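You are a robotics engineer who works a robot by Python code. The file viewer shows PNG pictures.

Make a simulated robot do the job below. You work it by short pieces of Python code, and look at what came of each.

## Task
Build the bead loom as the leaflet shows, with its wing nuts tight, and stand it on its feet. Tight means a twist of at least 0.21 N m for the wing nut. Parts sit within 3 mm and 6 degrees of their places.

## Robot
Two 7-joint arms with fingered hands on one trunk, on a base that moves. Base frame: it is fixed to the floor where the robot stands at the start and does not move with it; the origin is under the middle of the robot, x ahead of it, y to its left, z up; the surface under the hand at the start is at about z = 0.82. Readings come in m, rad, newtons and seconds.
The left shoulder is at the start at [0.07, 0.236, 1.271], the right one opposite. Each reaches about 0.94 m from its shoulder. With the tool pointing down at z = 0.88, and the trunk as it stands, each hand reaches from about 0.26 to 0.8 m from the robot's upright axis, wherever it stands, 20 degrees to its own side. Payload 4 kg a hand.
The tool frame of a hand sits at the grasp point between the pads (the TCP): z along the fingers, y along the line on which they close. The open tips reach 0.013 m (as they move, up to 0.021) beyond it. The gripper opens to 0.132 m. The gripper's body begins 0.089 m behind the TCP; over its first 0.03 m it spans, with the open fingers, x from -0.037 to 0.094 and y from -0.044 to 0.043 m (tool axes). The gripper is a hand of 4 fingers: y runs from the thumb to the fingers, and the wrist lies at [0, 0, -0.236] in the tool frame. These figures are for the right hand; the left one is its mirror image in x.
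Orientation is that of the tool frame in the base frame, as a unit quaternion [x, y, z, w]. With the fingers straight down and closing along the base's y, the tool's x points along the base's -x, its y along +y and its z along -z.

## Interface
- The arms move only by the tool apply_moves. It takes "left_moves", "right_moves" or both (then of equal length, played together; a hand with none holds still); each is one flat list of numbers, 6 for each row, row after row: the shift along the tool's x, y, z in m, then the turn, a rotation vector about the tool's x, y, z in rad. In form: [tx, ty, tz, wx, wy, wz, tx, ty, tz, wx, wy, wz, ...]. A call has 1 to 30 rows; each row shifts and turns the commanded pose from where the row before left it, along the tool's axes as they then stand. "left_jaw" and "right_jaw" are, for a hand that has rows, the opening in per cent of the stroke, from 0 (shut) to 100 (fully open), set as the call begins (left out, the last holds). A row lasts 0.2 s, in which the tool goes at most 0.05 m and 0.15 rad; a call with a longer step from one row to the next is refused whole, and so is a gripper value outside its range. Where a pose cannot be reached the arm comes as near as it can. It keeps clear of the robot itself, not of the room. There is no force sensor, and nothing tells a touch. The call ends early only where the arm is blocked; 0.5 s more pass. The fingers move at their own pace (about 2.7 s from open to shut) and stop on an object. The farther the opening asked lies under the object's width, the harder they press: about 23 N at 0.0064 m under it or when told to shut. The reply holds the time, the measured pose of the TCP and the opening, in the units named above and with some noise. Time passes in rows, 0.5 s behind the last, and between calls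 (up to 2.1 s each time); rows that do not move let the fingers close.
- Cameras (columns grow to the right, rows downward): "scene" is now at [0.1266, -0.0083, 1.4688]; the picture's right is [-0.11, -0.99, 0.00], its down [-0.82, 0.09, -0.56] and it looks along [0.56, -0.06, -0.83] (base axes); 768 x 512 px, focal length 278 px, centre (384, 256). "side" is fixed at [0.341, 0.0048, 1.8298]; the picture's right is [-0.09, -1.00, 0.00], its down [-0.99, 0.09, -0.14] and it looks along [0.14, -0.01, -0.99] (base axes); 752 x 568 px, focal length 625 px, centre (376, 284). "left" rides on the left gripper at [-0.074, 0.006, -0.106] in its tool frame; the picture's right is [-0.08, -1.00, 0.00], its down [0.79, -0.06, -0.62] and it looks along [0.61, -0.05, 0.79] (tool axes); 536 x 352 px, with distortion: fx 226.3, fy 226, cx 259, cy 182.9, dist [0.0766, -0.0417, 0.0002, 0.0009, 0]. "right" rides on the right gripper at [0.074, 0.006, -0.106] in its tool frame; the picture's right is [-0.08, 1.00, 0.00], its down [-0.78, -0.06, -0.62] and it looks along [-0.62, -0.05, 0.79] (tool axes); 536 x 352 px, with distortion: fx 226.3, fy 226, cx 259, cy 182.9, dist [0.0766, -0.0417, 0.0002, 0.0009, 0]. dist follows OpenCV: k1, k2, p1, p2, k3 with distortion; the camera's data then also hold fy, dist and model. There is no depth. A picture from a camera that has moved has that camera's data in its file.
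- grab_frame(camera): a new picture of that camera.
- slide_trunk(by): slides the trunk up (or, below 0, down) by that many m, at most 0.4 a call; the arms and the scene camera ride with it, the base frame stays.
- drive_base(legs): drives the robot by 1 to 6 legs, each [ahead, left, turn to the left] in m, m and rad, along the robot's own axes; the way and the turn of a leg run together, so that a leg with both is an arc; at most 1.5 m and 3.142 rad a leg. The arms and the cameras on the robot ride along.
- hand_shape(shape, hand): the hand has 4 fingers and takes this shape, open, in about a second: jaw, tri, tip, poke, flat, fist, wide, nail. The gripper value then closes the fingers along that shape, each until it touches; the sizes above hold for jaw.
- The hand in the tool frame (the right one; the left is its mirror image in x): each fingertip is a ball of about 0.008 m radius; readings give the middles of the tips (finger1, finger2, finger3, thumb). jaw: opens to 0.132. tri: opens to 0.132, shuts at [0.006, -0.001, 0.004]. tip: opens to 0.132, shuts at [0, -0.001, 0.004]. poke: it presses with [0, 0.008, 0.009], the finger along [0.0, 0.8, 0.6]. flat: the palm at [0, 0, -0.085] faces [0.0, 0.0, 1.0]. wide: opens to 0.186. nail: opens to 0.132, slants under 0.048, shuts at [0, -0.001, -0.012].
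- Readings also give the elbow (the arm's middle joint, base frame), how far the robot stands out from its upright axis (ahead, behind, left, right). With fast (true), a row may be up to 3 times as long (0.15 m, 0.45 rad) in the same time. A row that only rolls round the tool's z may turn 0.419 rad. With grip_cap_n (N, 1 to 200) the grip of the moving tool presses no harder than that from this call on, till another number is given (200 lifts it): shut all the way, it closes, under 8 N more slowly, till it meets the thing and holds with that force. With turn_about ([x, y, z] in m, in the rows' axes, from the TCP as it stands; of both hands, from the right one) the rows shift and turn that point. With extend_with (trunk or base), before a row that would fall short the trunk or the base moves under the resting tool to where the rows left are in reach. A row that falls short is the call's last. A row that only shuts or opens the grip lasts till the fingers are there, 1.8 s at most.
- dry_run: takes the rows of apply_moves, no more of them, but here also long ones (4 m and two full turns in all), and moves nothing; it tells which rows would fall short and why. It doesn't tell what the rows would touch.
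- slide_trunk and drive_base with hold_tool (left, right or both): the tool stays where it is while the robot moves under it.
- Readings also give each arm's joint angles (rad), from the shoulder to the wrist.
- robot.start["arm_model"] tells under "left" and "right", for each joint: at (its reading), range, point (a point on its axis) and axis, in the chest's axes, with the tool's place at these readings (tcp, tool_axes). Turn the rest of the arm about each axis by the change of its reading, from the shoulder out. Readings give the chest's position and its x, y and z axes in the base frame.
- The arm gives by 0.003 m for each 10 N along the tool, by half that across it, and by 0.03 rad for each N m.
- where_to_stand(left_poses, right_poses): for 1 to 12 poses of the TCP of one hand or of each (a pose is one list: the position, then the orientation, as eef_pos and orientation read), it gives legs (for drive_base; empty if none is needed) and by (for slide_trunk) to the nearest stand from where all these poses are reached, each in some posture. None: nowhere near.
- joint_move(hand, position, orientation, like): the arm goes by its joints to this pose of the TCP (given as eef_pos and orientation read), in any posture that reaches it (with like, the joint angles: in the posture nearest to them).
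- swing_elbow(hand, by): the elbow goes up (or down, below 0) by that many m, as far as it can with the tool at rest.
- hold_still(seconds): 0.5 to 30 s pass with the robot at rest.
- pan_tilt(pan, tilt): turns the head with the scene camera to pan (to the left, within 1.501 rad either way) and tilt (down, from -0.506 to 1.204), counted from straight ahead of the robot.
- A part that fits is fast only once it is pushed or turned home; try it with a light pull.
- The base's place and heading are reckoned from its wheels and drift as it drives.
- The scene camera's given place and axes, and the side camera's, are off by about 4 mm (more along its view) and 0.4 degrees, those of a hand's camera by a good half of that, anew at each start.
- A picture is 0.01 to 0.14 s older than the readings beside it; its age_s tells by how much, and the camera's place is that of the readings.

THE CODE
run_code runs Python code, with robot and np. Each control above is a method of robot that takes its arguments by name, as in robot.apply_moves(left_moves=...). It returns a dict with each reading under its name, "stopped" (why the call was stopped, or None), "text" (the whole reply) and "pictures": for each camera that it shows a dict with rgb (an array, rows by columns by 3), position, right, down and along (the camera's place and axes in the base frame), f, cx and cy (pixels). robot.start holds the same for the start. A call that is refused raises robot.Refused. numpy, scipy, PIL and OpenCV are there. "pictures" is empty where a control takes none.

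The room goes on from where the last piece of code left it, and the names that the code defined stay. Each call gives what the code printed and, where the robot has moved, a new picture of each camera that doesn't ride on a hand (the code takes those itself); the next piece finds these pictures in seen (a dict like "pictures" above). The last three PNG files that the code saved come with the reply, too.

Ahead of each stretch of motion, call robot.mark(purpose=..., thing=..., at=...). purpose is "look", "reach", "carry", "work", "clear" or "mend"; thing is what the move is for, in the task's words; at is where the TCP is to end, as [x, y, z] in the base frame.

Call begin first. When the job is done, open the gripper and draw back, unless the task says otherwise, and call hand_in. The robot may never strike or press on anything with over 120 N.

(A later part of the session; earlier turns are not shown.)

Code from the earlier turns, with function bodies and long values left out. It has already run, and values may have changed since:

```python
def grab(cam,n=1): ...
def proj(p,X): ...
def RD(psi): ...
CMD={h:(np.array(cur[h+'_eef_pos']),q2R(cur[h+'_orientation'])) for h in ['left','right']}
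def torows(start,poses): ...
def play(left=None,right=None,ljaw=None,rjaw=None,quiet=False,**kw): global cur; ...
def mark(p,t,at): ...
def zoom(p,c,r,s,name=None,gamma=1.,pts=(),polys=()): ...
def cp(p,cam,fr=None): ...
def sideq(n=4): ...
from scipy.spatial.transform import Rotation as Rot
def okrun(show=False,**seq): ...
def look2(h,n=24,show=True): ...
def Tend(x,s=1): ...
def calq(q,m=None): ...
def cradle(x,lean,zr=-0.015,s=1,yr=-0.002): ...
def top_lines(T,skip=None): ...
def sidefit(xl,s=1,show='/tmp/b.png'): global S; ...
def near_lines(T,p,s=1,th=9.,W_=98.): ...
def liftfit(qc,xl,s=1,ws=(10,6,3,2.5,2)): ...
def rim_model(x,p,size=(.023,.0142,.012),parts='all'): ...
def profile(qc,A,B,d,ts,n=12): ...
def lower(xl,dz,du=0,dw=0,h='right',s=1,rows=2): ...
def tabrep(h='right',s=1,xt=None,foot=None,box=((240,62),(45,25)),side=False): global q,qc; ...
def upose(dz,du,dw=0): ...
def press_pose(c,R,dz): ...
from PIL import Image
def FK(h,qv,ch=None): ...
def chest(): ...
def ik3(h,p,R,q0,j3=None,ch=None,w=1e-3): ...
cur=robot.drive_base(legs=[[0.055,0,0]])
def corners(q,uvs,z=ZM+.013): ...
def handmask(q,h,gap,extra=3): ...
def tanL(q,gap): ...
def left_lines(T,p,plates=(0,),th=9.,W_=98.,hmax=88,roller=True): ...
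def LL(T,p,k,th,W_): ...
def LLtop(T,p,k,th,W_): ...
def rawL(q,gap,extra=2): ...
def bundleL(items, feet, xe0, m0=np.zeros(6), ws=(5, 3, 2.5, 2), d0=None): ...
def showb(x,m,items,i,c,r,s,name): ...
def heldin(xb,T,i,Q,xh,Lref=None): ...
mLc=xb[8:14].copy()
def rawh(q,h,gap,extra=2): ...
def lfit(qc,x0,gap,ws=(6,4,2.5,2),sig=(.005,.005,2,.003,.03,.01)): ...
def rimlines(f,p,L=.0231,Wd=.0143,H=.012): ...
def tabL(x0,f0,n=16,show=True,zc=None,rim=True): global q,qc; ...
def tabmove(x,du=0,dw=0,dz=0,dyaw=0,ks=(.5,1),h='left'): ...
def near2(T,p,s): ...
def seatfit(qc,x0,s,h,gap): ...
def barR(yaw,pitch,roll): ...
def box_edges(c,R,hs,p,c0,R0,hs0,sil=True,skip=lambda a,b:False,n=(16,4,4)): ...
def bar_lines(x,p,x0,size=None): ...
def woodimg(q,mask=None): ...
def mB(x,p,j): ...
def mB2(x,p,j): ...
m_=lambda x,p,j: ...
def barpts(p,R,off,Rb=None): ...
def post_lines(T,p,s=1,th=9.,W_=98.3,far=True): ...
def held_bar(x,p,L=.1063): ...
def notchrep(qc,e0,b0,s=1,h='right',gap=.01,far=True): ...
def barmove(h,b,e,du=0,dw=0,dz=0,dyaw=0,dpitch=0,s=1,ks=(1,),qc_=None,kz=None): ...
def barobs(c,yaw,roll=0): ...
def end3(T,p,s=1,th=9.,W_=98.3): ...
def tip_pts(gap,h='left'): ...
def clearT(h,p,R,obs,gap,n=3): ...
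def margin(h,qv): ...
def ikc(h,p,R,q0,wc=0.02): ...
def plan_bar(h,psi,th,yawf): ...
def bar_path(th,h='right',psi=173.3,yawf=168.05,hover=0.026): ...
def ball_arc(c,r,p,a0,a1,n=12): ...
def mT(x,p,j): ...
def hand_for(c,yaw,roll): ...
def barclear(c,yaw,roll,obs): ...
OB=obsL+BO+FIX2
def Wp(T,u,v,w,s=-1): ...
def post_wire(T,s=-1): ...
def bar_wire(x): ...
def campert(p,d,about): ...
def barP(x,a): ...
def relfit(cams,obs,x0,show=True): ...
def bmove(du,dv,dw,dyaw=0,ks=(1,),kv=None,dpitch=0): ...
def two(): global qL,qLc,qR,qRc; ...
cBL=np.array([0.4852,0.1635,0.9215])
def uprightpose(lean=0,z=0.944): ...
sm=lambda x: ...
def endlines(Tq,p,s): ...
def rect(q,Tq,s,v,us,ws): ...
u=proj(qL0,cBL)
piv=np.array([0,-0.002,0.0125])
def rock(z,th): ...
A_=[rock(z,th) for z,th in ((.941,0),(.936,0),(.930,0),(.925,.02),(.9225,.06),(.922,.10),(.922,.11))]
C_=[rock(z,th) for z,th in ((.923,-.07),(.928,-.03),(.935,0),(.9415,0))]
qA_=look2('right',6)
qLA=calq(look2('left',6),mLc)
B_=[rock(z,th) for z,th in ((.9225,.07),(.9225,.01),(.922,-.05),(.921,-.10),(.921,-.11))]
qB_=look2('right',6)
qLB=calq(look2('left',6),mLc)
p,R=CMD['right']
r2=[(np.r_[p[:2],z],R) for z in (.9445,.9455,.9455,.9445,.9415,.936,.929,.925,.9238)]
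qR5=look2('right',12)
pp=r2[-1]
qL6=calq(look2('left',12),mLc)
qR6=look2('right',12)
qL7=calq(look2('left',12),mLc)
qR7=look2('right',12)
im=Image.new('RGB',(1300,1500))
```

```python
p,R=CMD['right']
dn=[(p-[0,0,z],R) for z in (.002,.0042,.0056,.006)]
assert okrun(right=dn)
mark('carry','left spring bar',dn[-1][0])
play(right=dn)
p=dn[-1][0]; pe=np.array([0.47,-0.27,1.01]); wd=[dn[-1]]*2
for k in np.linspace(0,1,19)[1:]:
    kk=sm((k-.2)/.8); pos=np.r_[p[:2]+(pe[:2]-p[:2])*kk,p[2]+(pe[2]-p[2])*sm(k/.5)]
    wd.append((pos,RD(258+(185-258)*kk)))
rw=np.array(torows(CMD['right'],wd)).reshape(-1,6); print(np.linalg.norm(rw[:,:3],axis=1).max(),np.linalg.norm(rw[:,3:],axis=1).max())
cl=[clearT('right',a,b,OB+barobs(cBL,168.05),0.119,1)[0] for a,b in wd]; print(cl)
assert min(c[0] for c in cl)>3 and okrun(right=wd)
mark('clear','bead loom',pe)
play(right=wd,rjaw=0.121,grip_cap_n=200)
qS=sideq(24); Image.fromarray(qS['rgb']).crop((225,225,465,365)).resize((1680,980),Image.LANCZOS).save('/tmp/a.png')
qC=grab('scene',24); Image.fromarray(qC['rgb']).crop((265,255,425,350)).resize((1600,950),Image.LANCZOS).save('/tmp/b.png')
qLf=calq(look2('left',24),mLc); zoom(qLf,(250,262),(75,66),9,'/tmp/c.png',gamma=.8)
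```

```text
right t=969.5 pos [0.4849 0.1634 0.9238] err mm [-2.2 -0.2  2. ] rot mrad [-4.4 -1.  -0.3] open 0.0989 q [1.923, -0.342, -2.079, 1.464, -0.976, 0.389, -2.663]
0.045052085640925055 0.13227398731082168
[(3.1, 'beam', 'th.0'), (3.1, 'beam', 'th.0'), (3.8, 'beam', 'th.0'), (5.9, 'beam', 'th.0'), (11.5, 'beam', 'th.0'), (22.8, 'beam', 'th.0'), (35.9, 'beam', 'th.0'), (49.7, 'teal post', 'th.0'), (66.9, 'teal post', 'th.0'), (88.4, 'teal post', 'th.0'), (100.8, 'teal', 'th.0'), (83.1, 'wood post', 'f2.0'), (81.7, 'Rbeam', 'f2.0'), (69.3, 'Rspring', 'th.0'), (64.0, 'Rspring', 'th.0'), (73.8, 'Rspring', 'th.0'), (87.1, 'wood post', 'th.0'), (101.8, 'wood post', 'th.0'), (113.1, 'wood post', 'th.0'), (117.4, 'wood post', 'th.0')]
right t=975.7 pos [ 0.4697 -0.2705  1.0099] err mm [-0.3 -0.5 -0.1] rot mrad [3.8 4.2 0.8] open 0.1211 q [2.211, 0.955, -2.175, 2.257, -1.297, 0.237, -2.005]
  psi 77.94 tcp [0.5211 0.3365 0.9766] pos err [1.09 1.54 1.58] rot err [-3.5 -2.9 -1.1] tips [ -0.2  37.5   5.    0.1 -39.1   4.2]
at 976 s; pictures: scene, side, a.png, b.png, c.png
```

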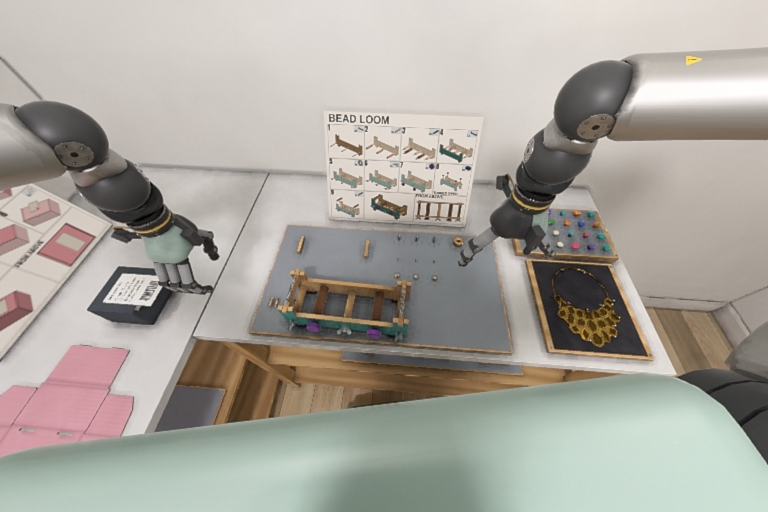

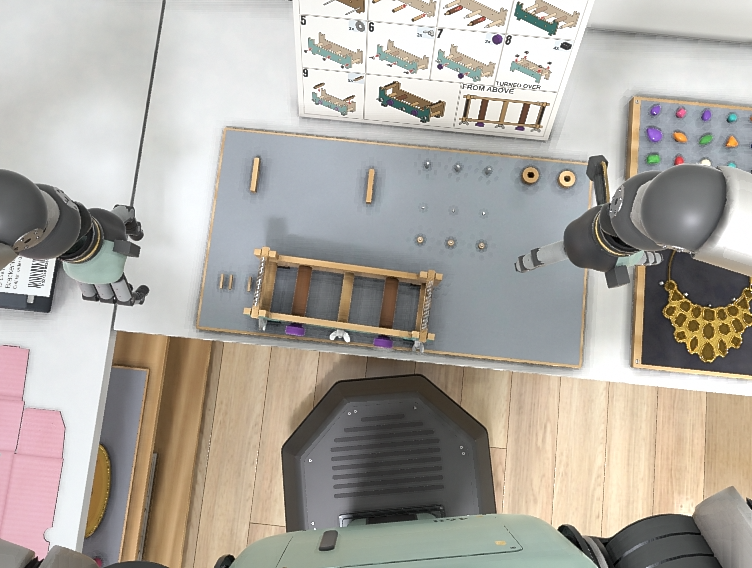

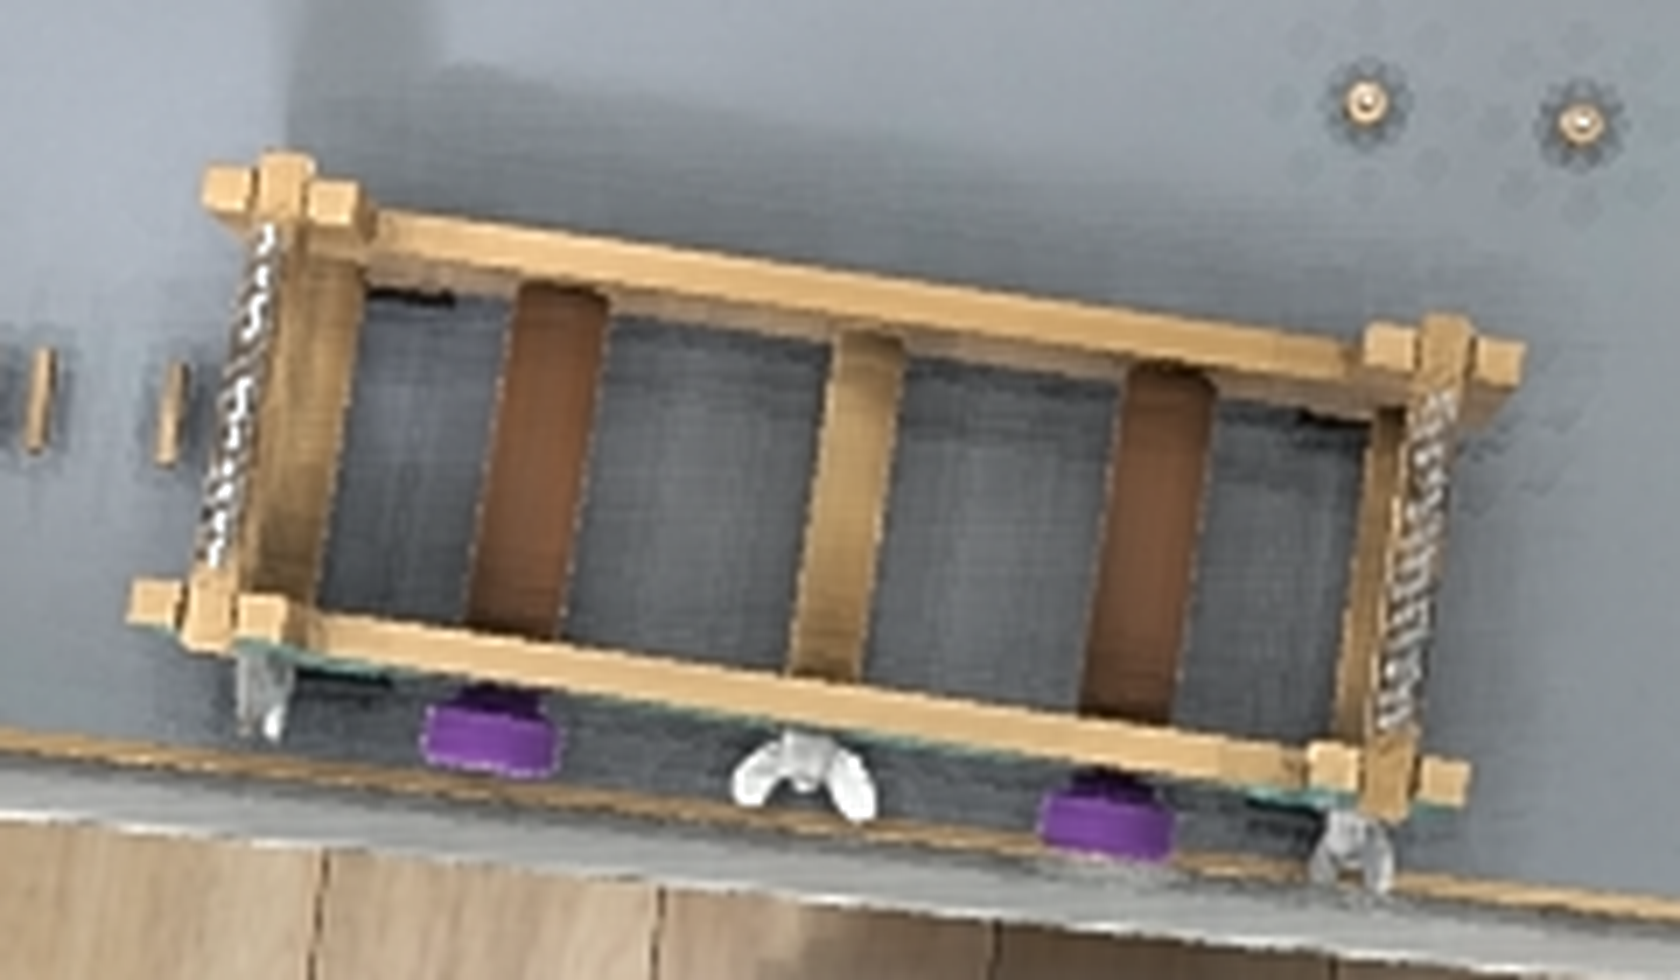

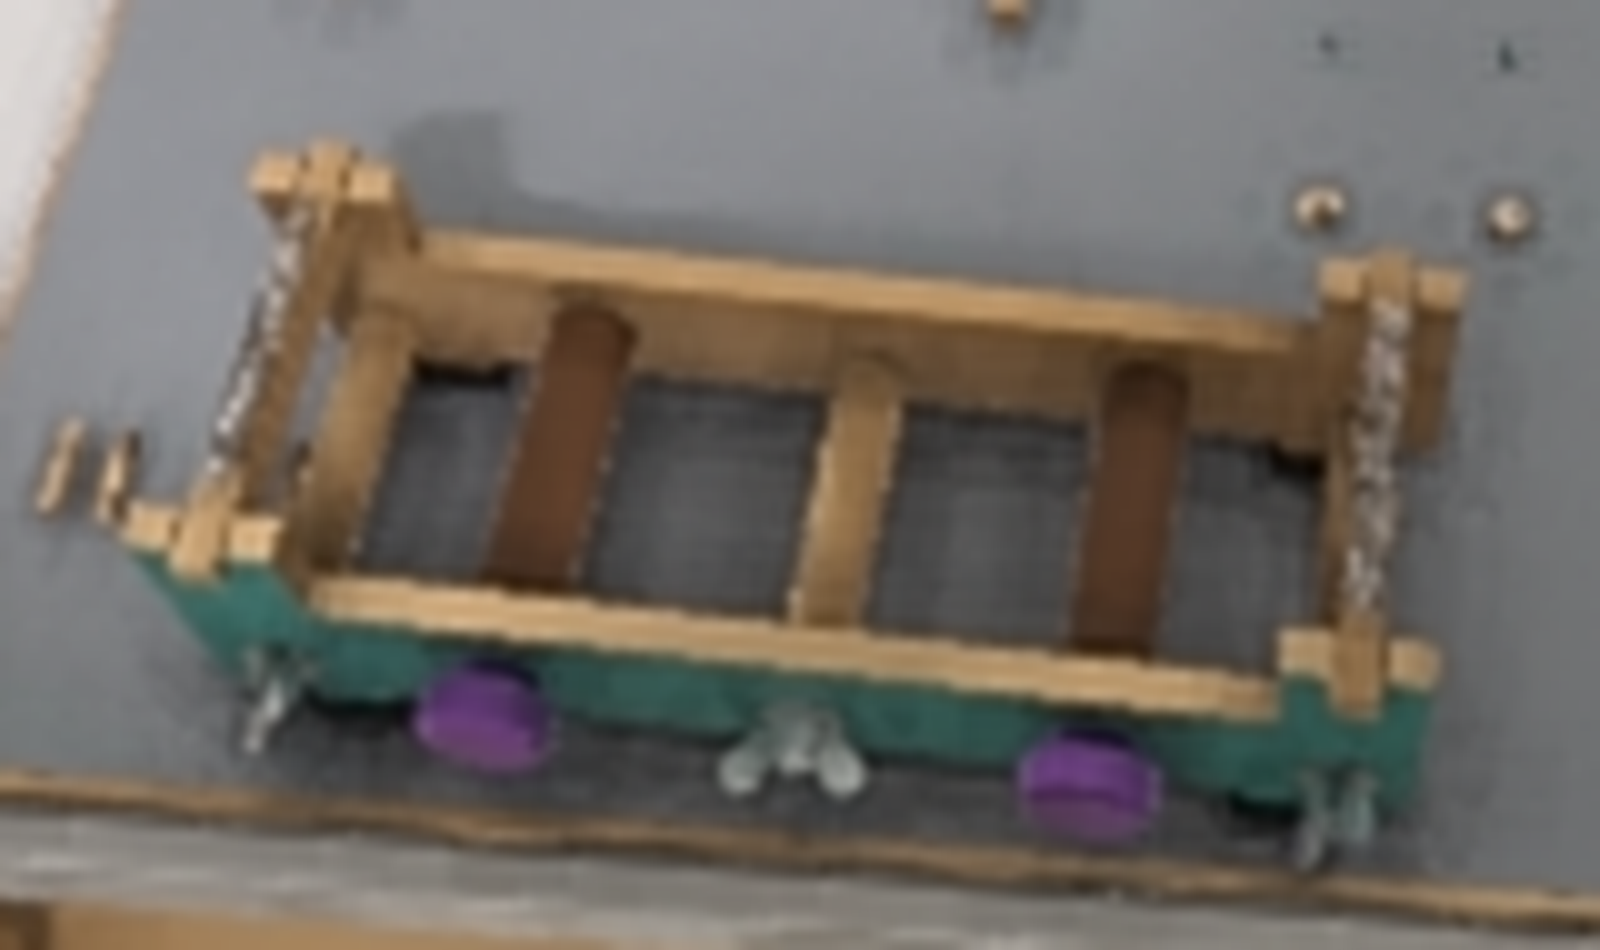

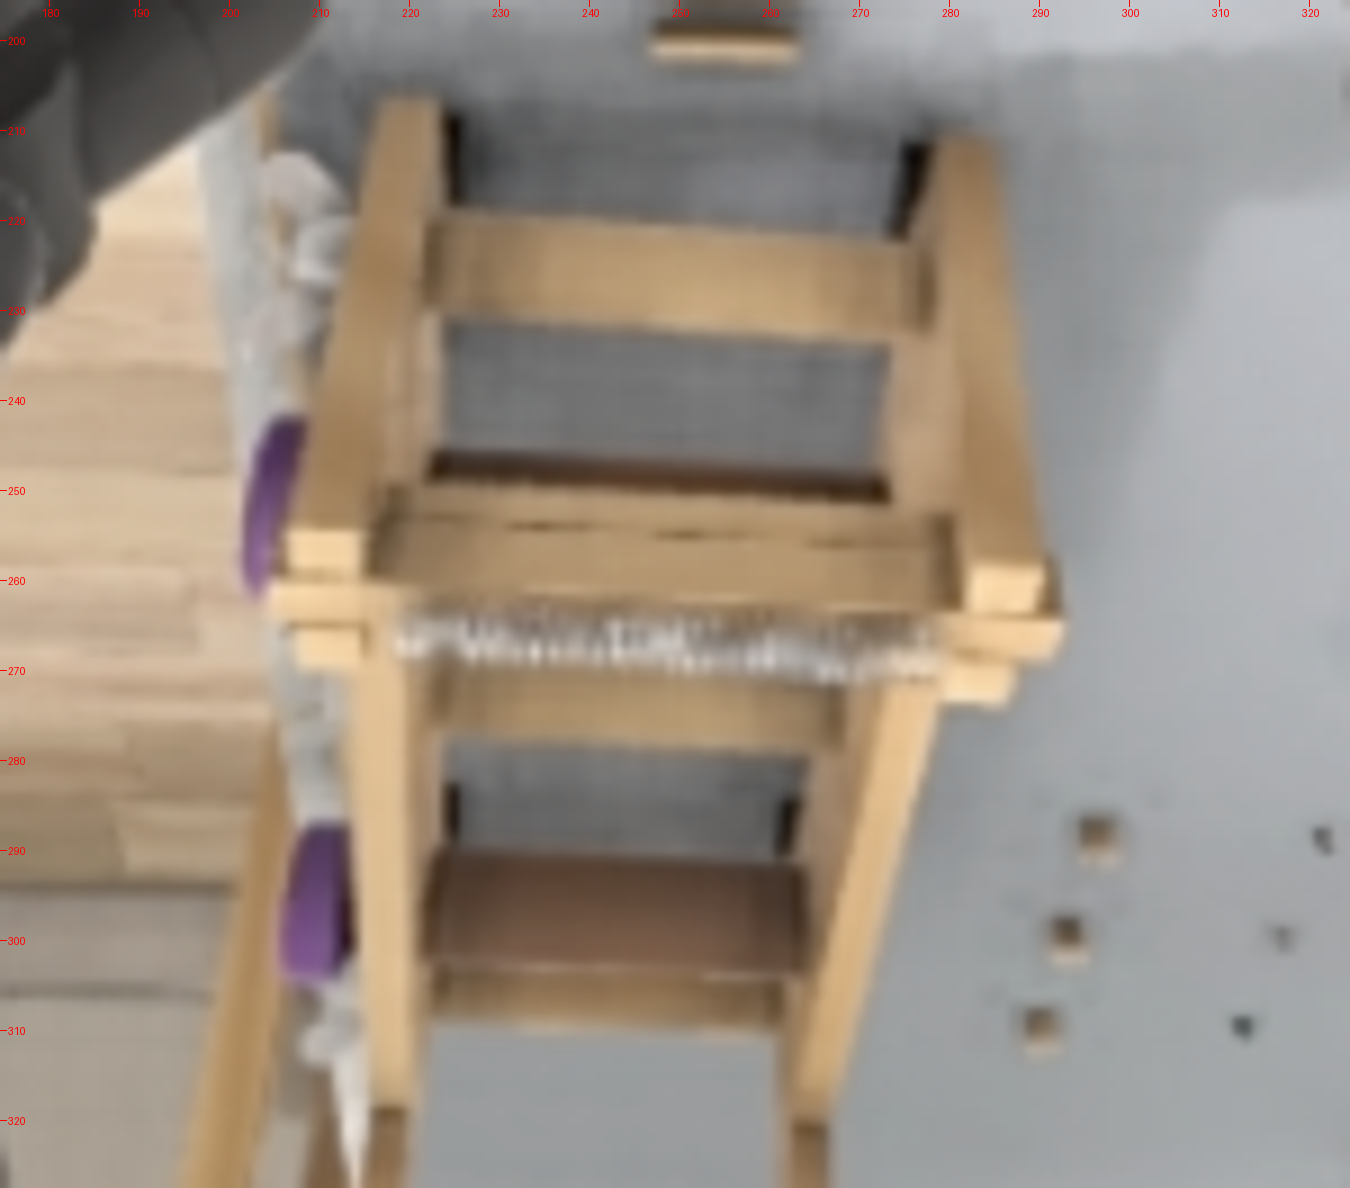

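```python
s0=robot.start['pictures']['side']['rgb']; im=Image.new('RGB',(1504,568)); im.paste(Image.fromarray(s0),(0,0)); im.paste(Image.fromarray(qS['rgb']),(752,0)); im.save('/tmp/a.png')
TR=Tend(np.array([0.4335,-0.0750,-12.4,0.0035,0,0]),1)
cR=Wp(TR,123.5,55,49.15,1); qCc=cp(qC,'scene')
a=zoom(qS,proj(qS,cR),(24,46),11,gamma=.9); b=zoom(qCc,proj(qCc,cR),(16,23),22,gamma=.9)
im=Image.new('RGB',(a.width+b.width,1012)); im.paste(a,(0,0)); im.paste(b,(a.width,0)); im.save('/tmp/b.png')
print(cur['left_opening'],cur['right_opening'],cur['left_eef_pos'],cur['right_eef_pos'])
```

```text
0.0593 0.1211 [0.521, 0.3353, 0.9751] [0.4697, -0.2705, 1.0099]
at 976 s; pictures: a.png, b.png
```

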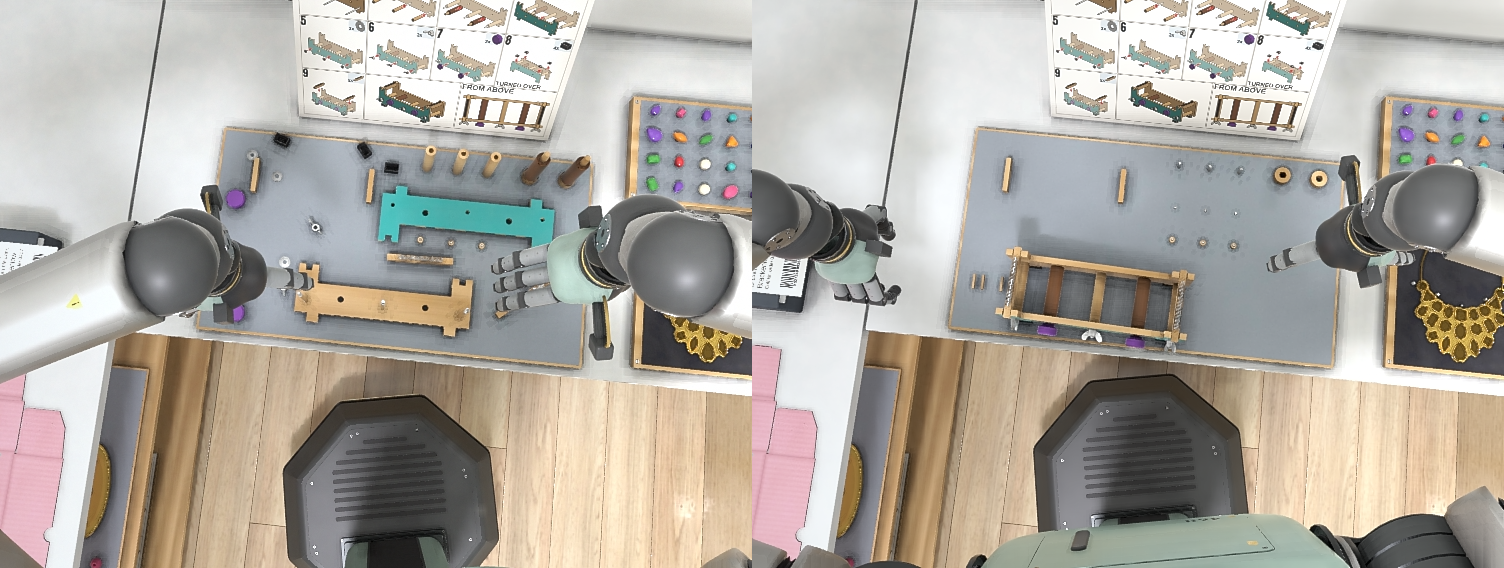

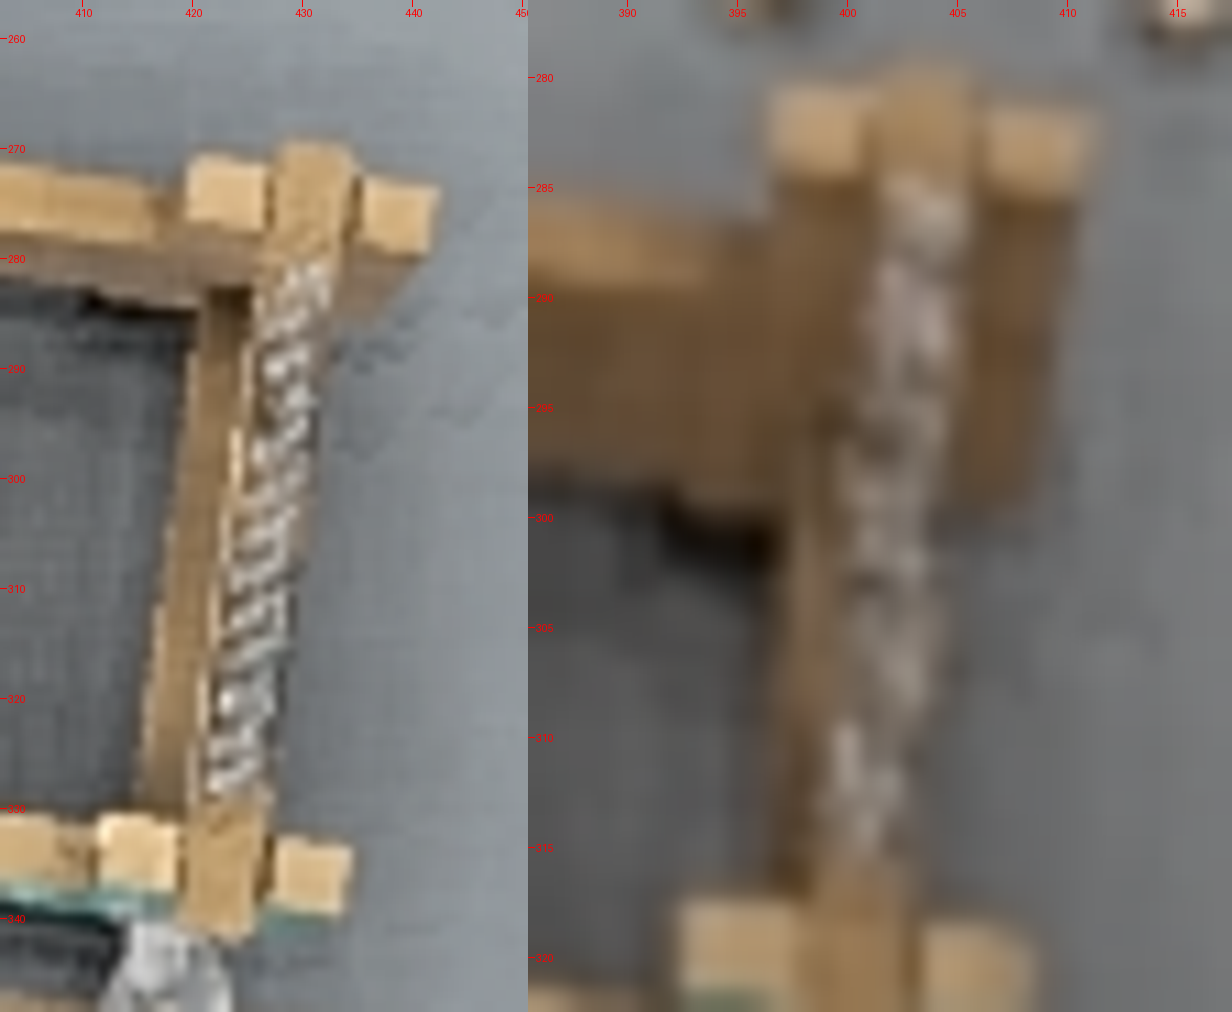

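Request:
hand_in()

```text
Handed in.
```

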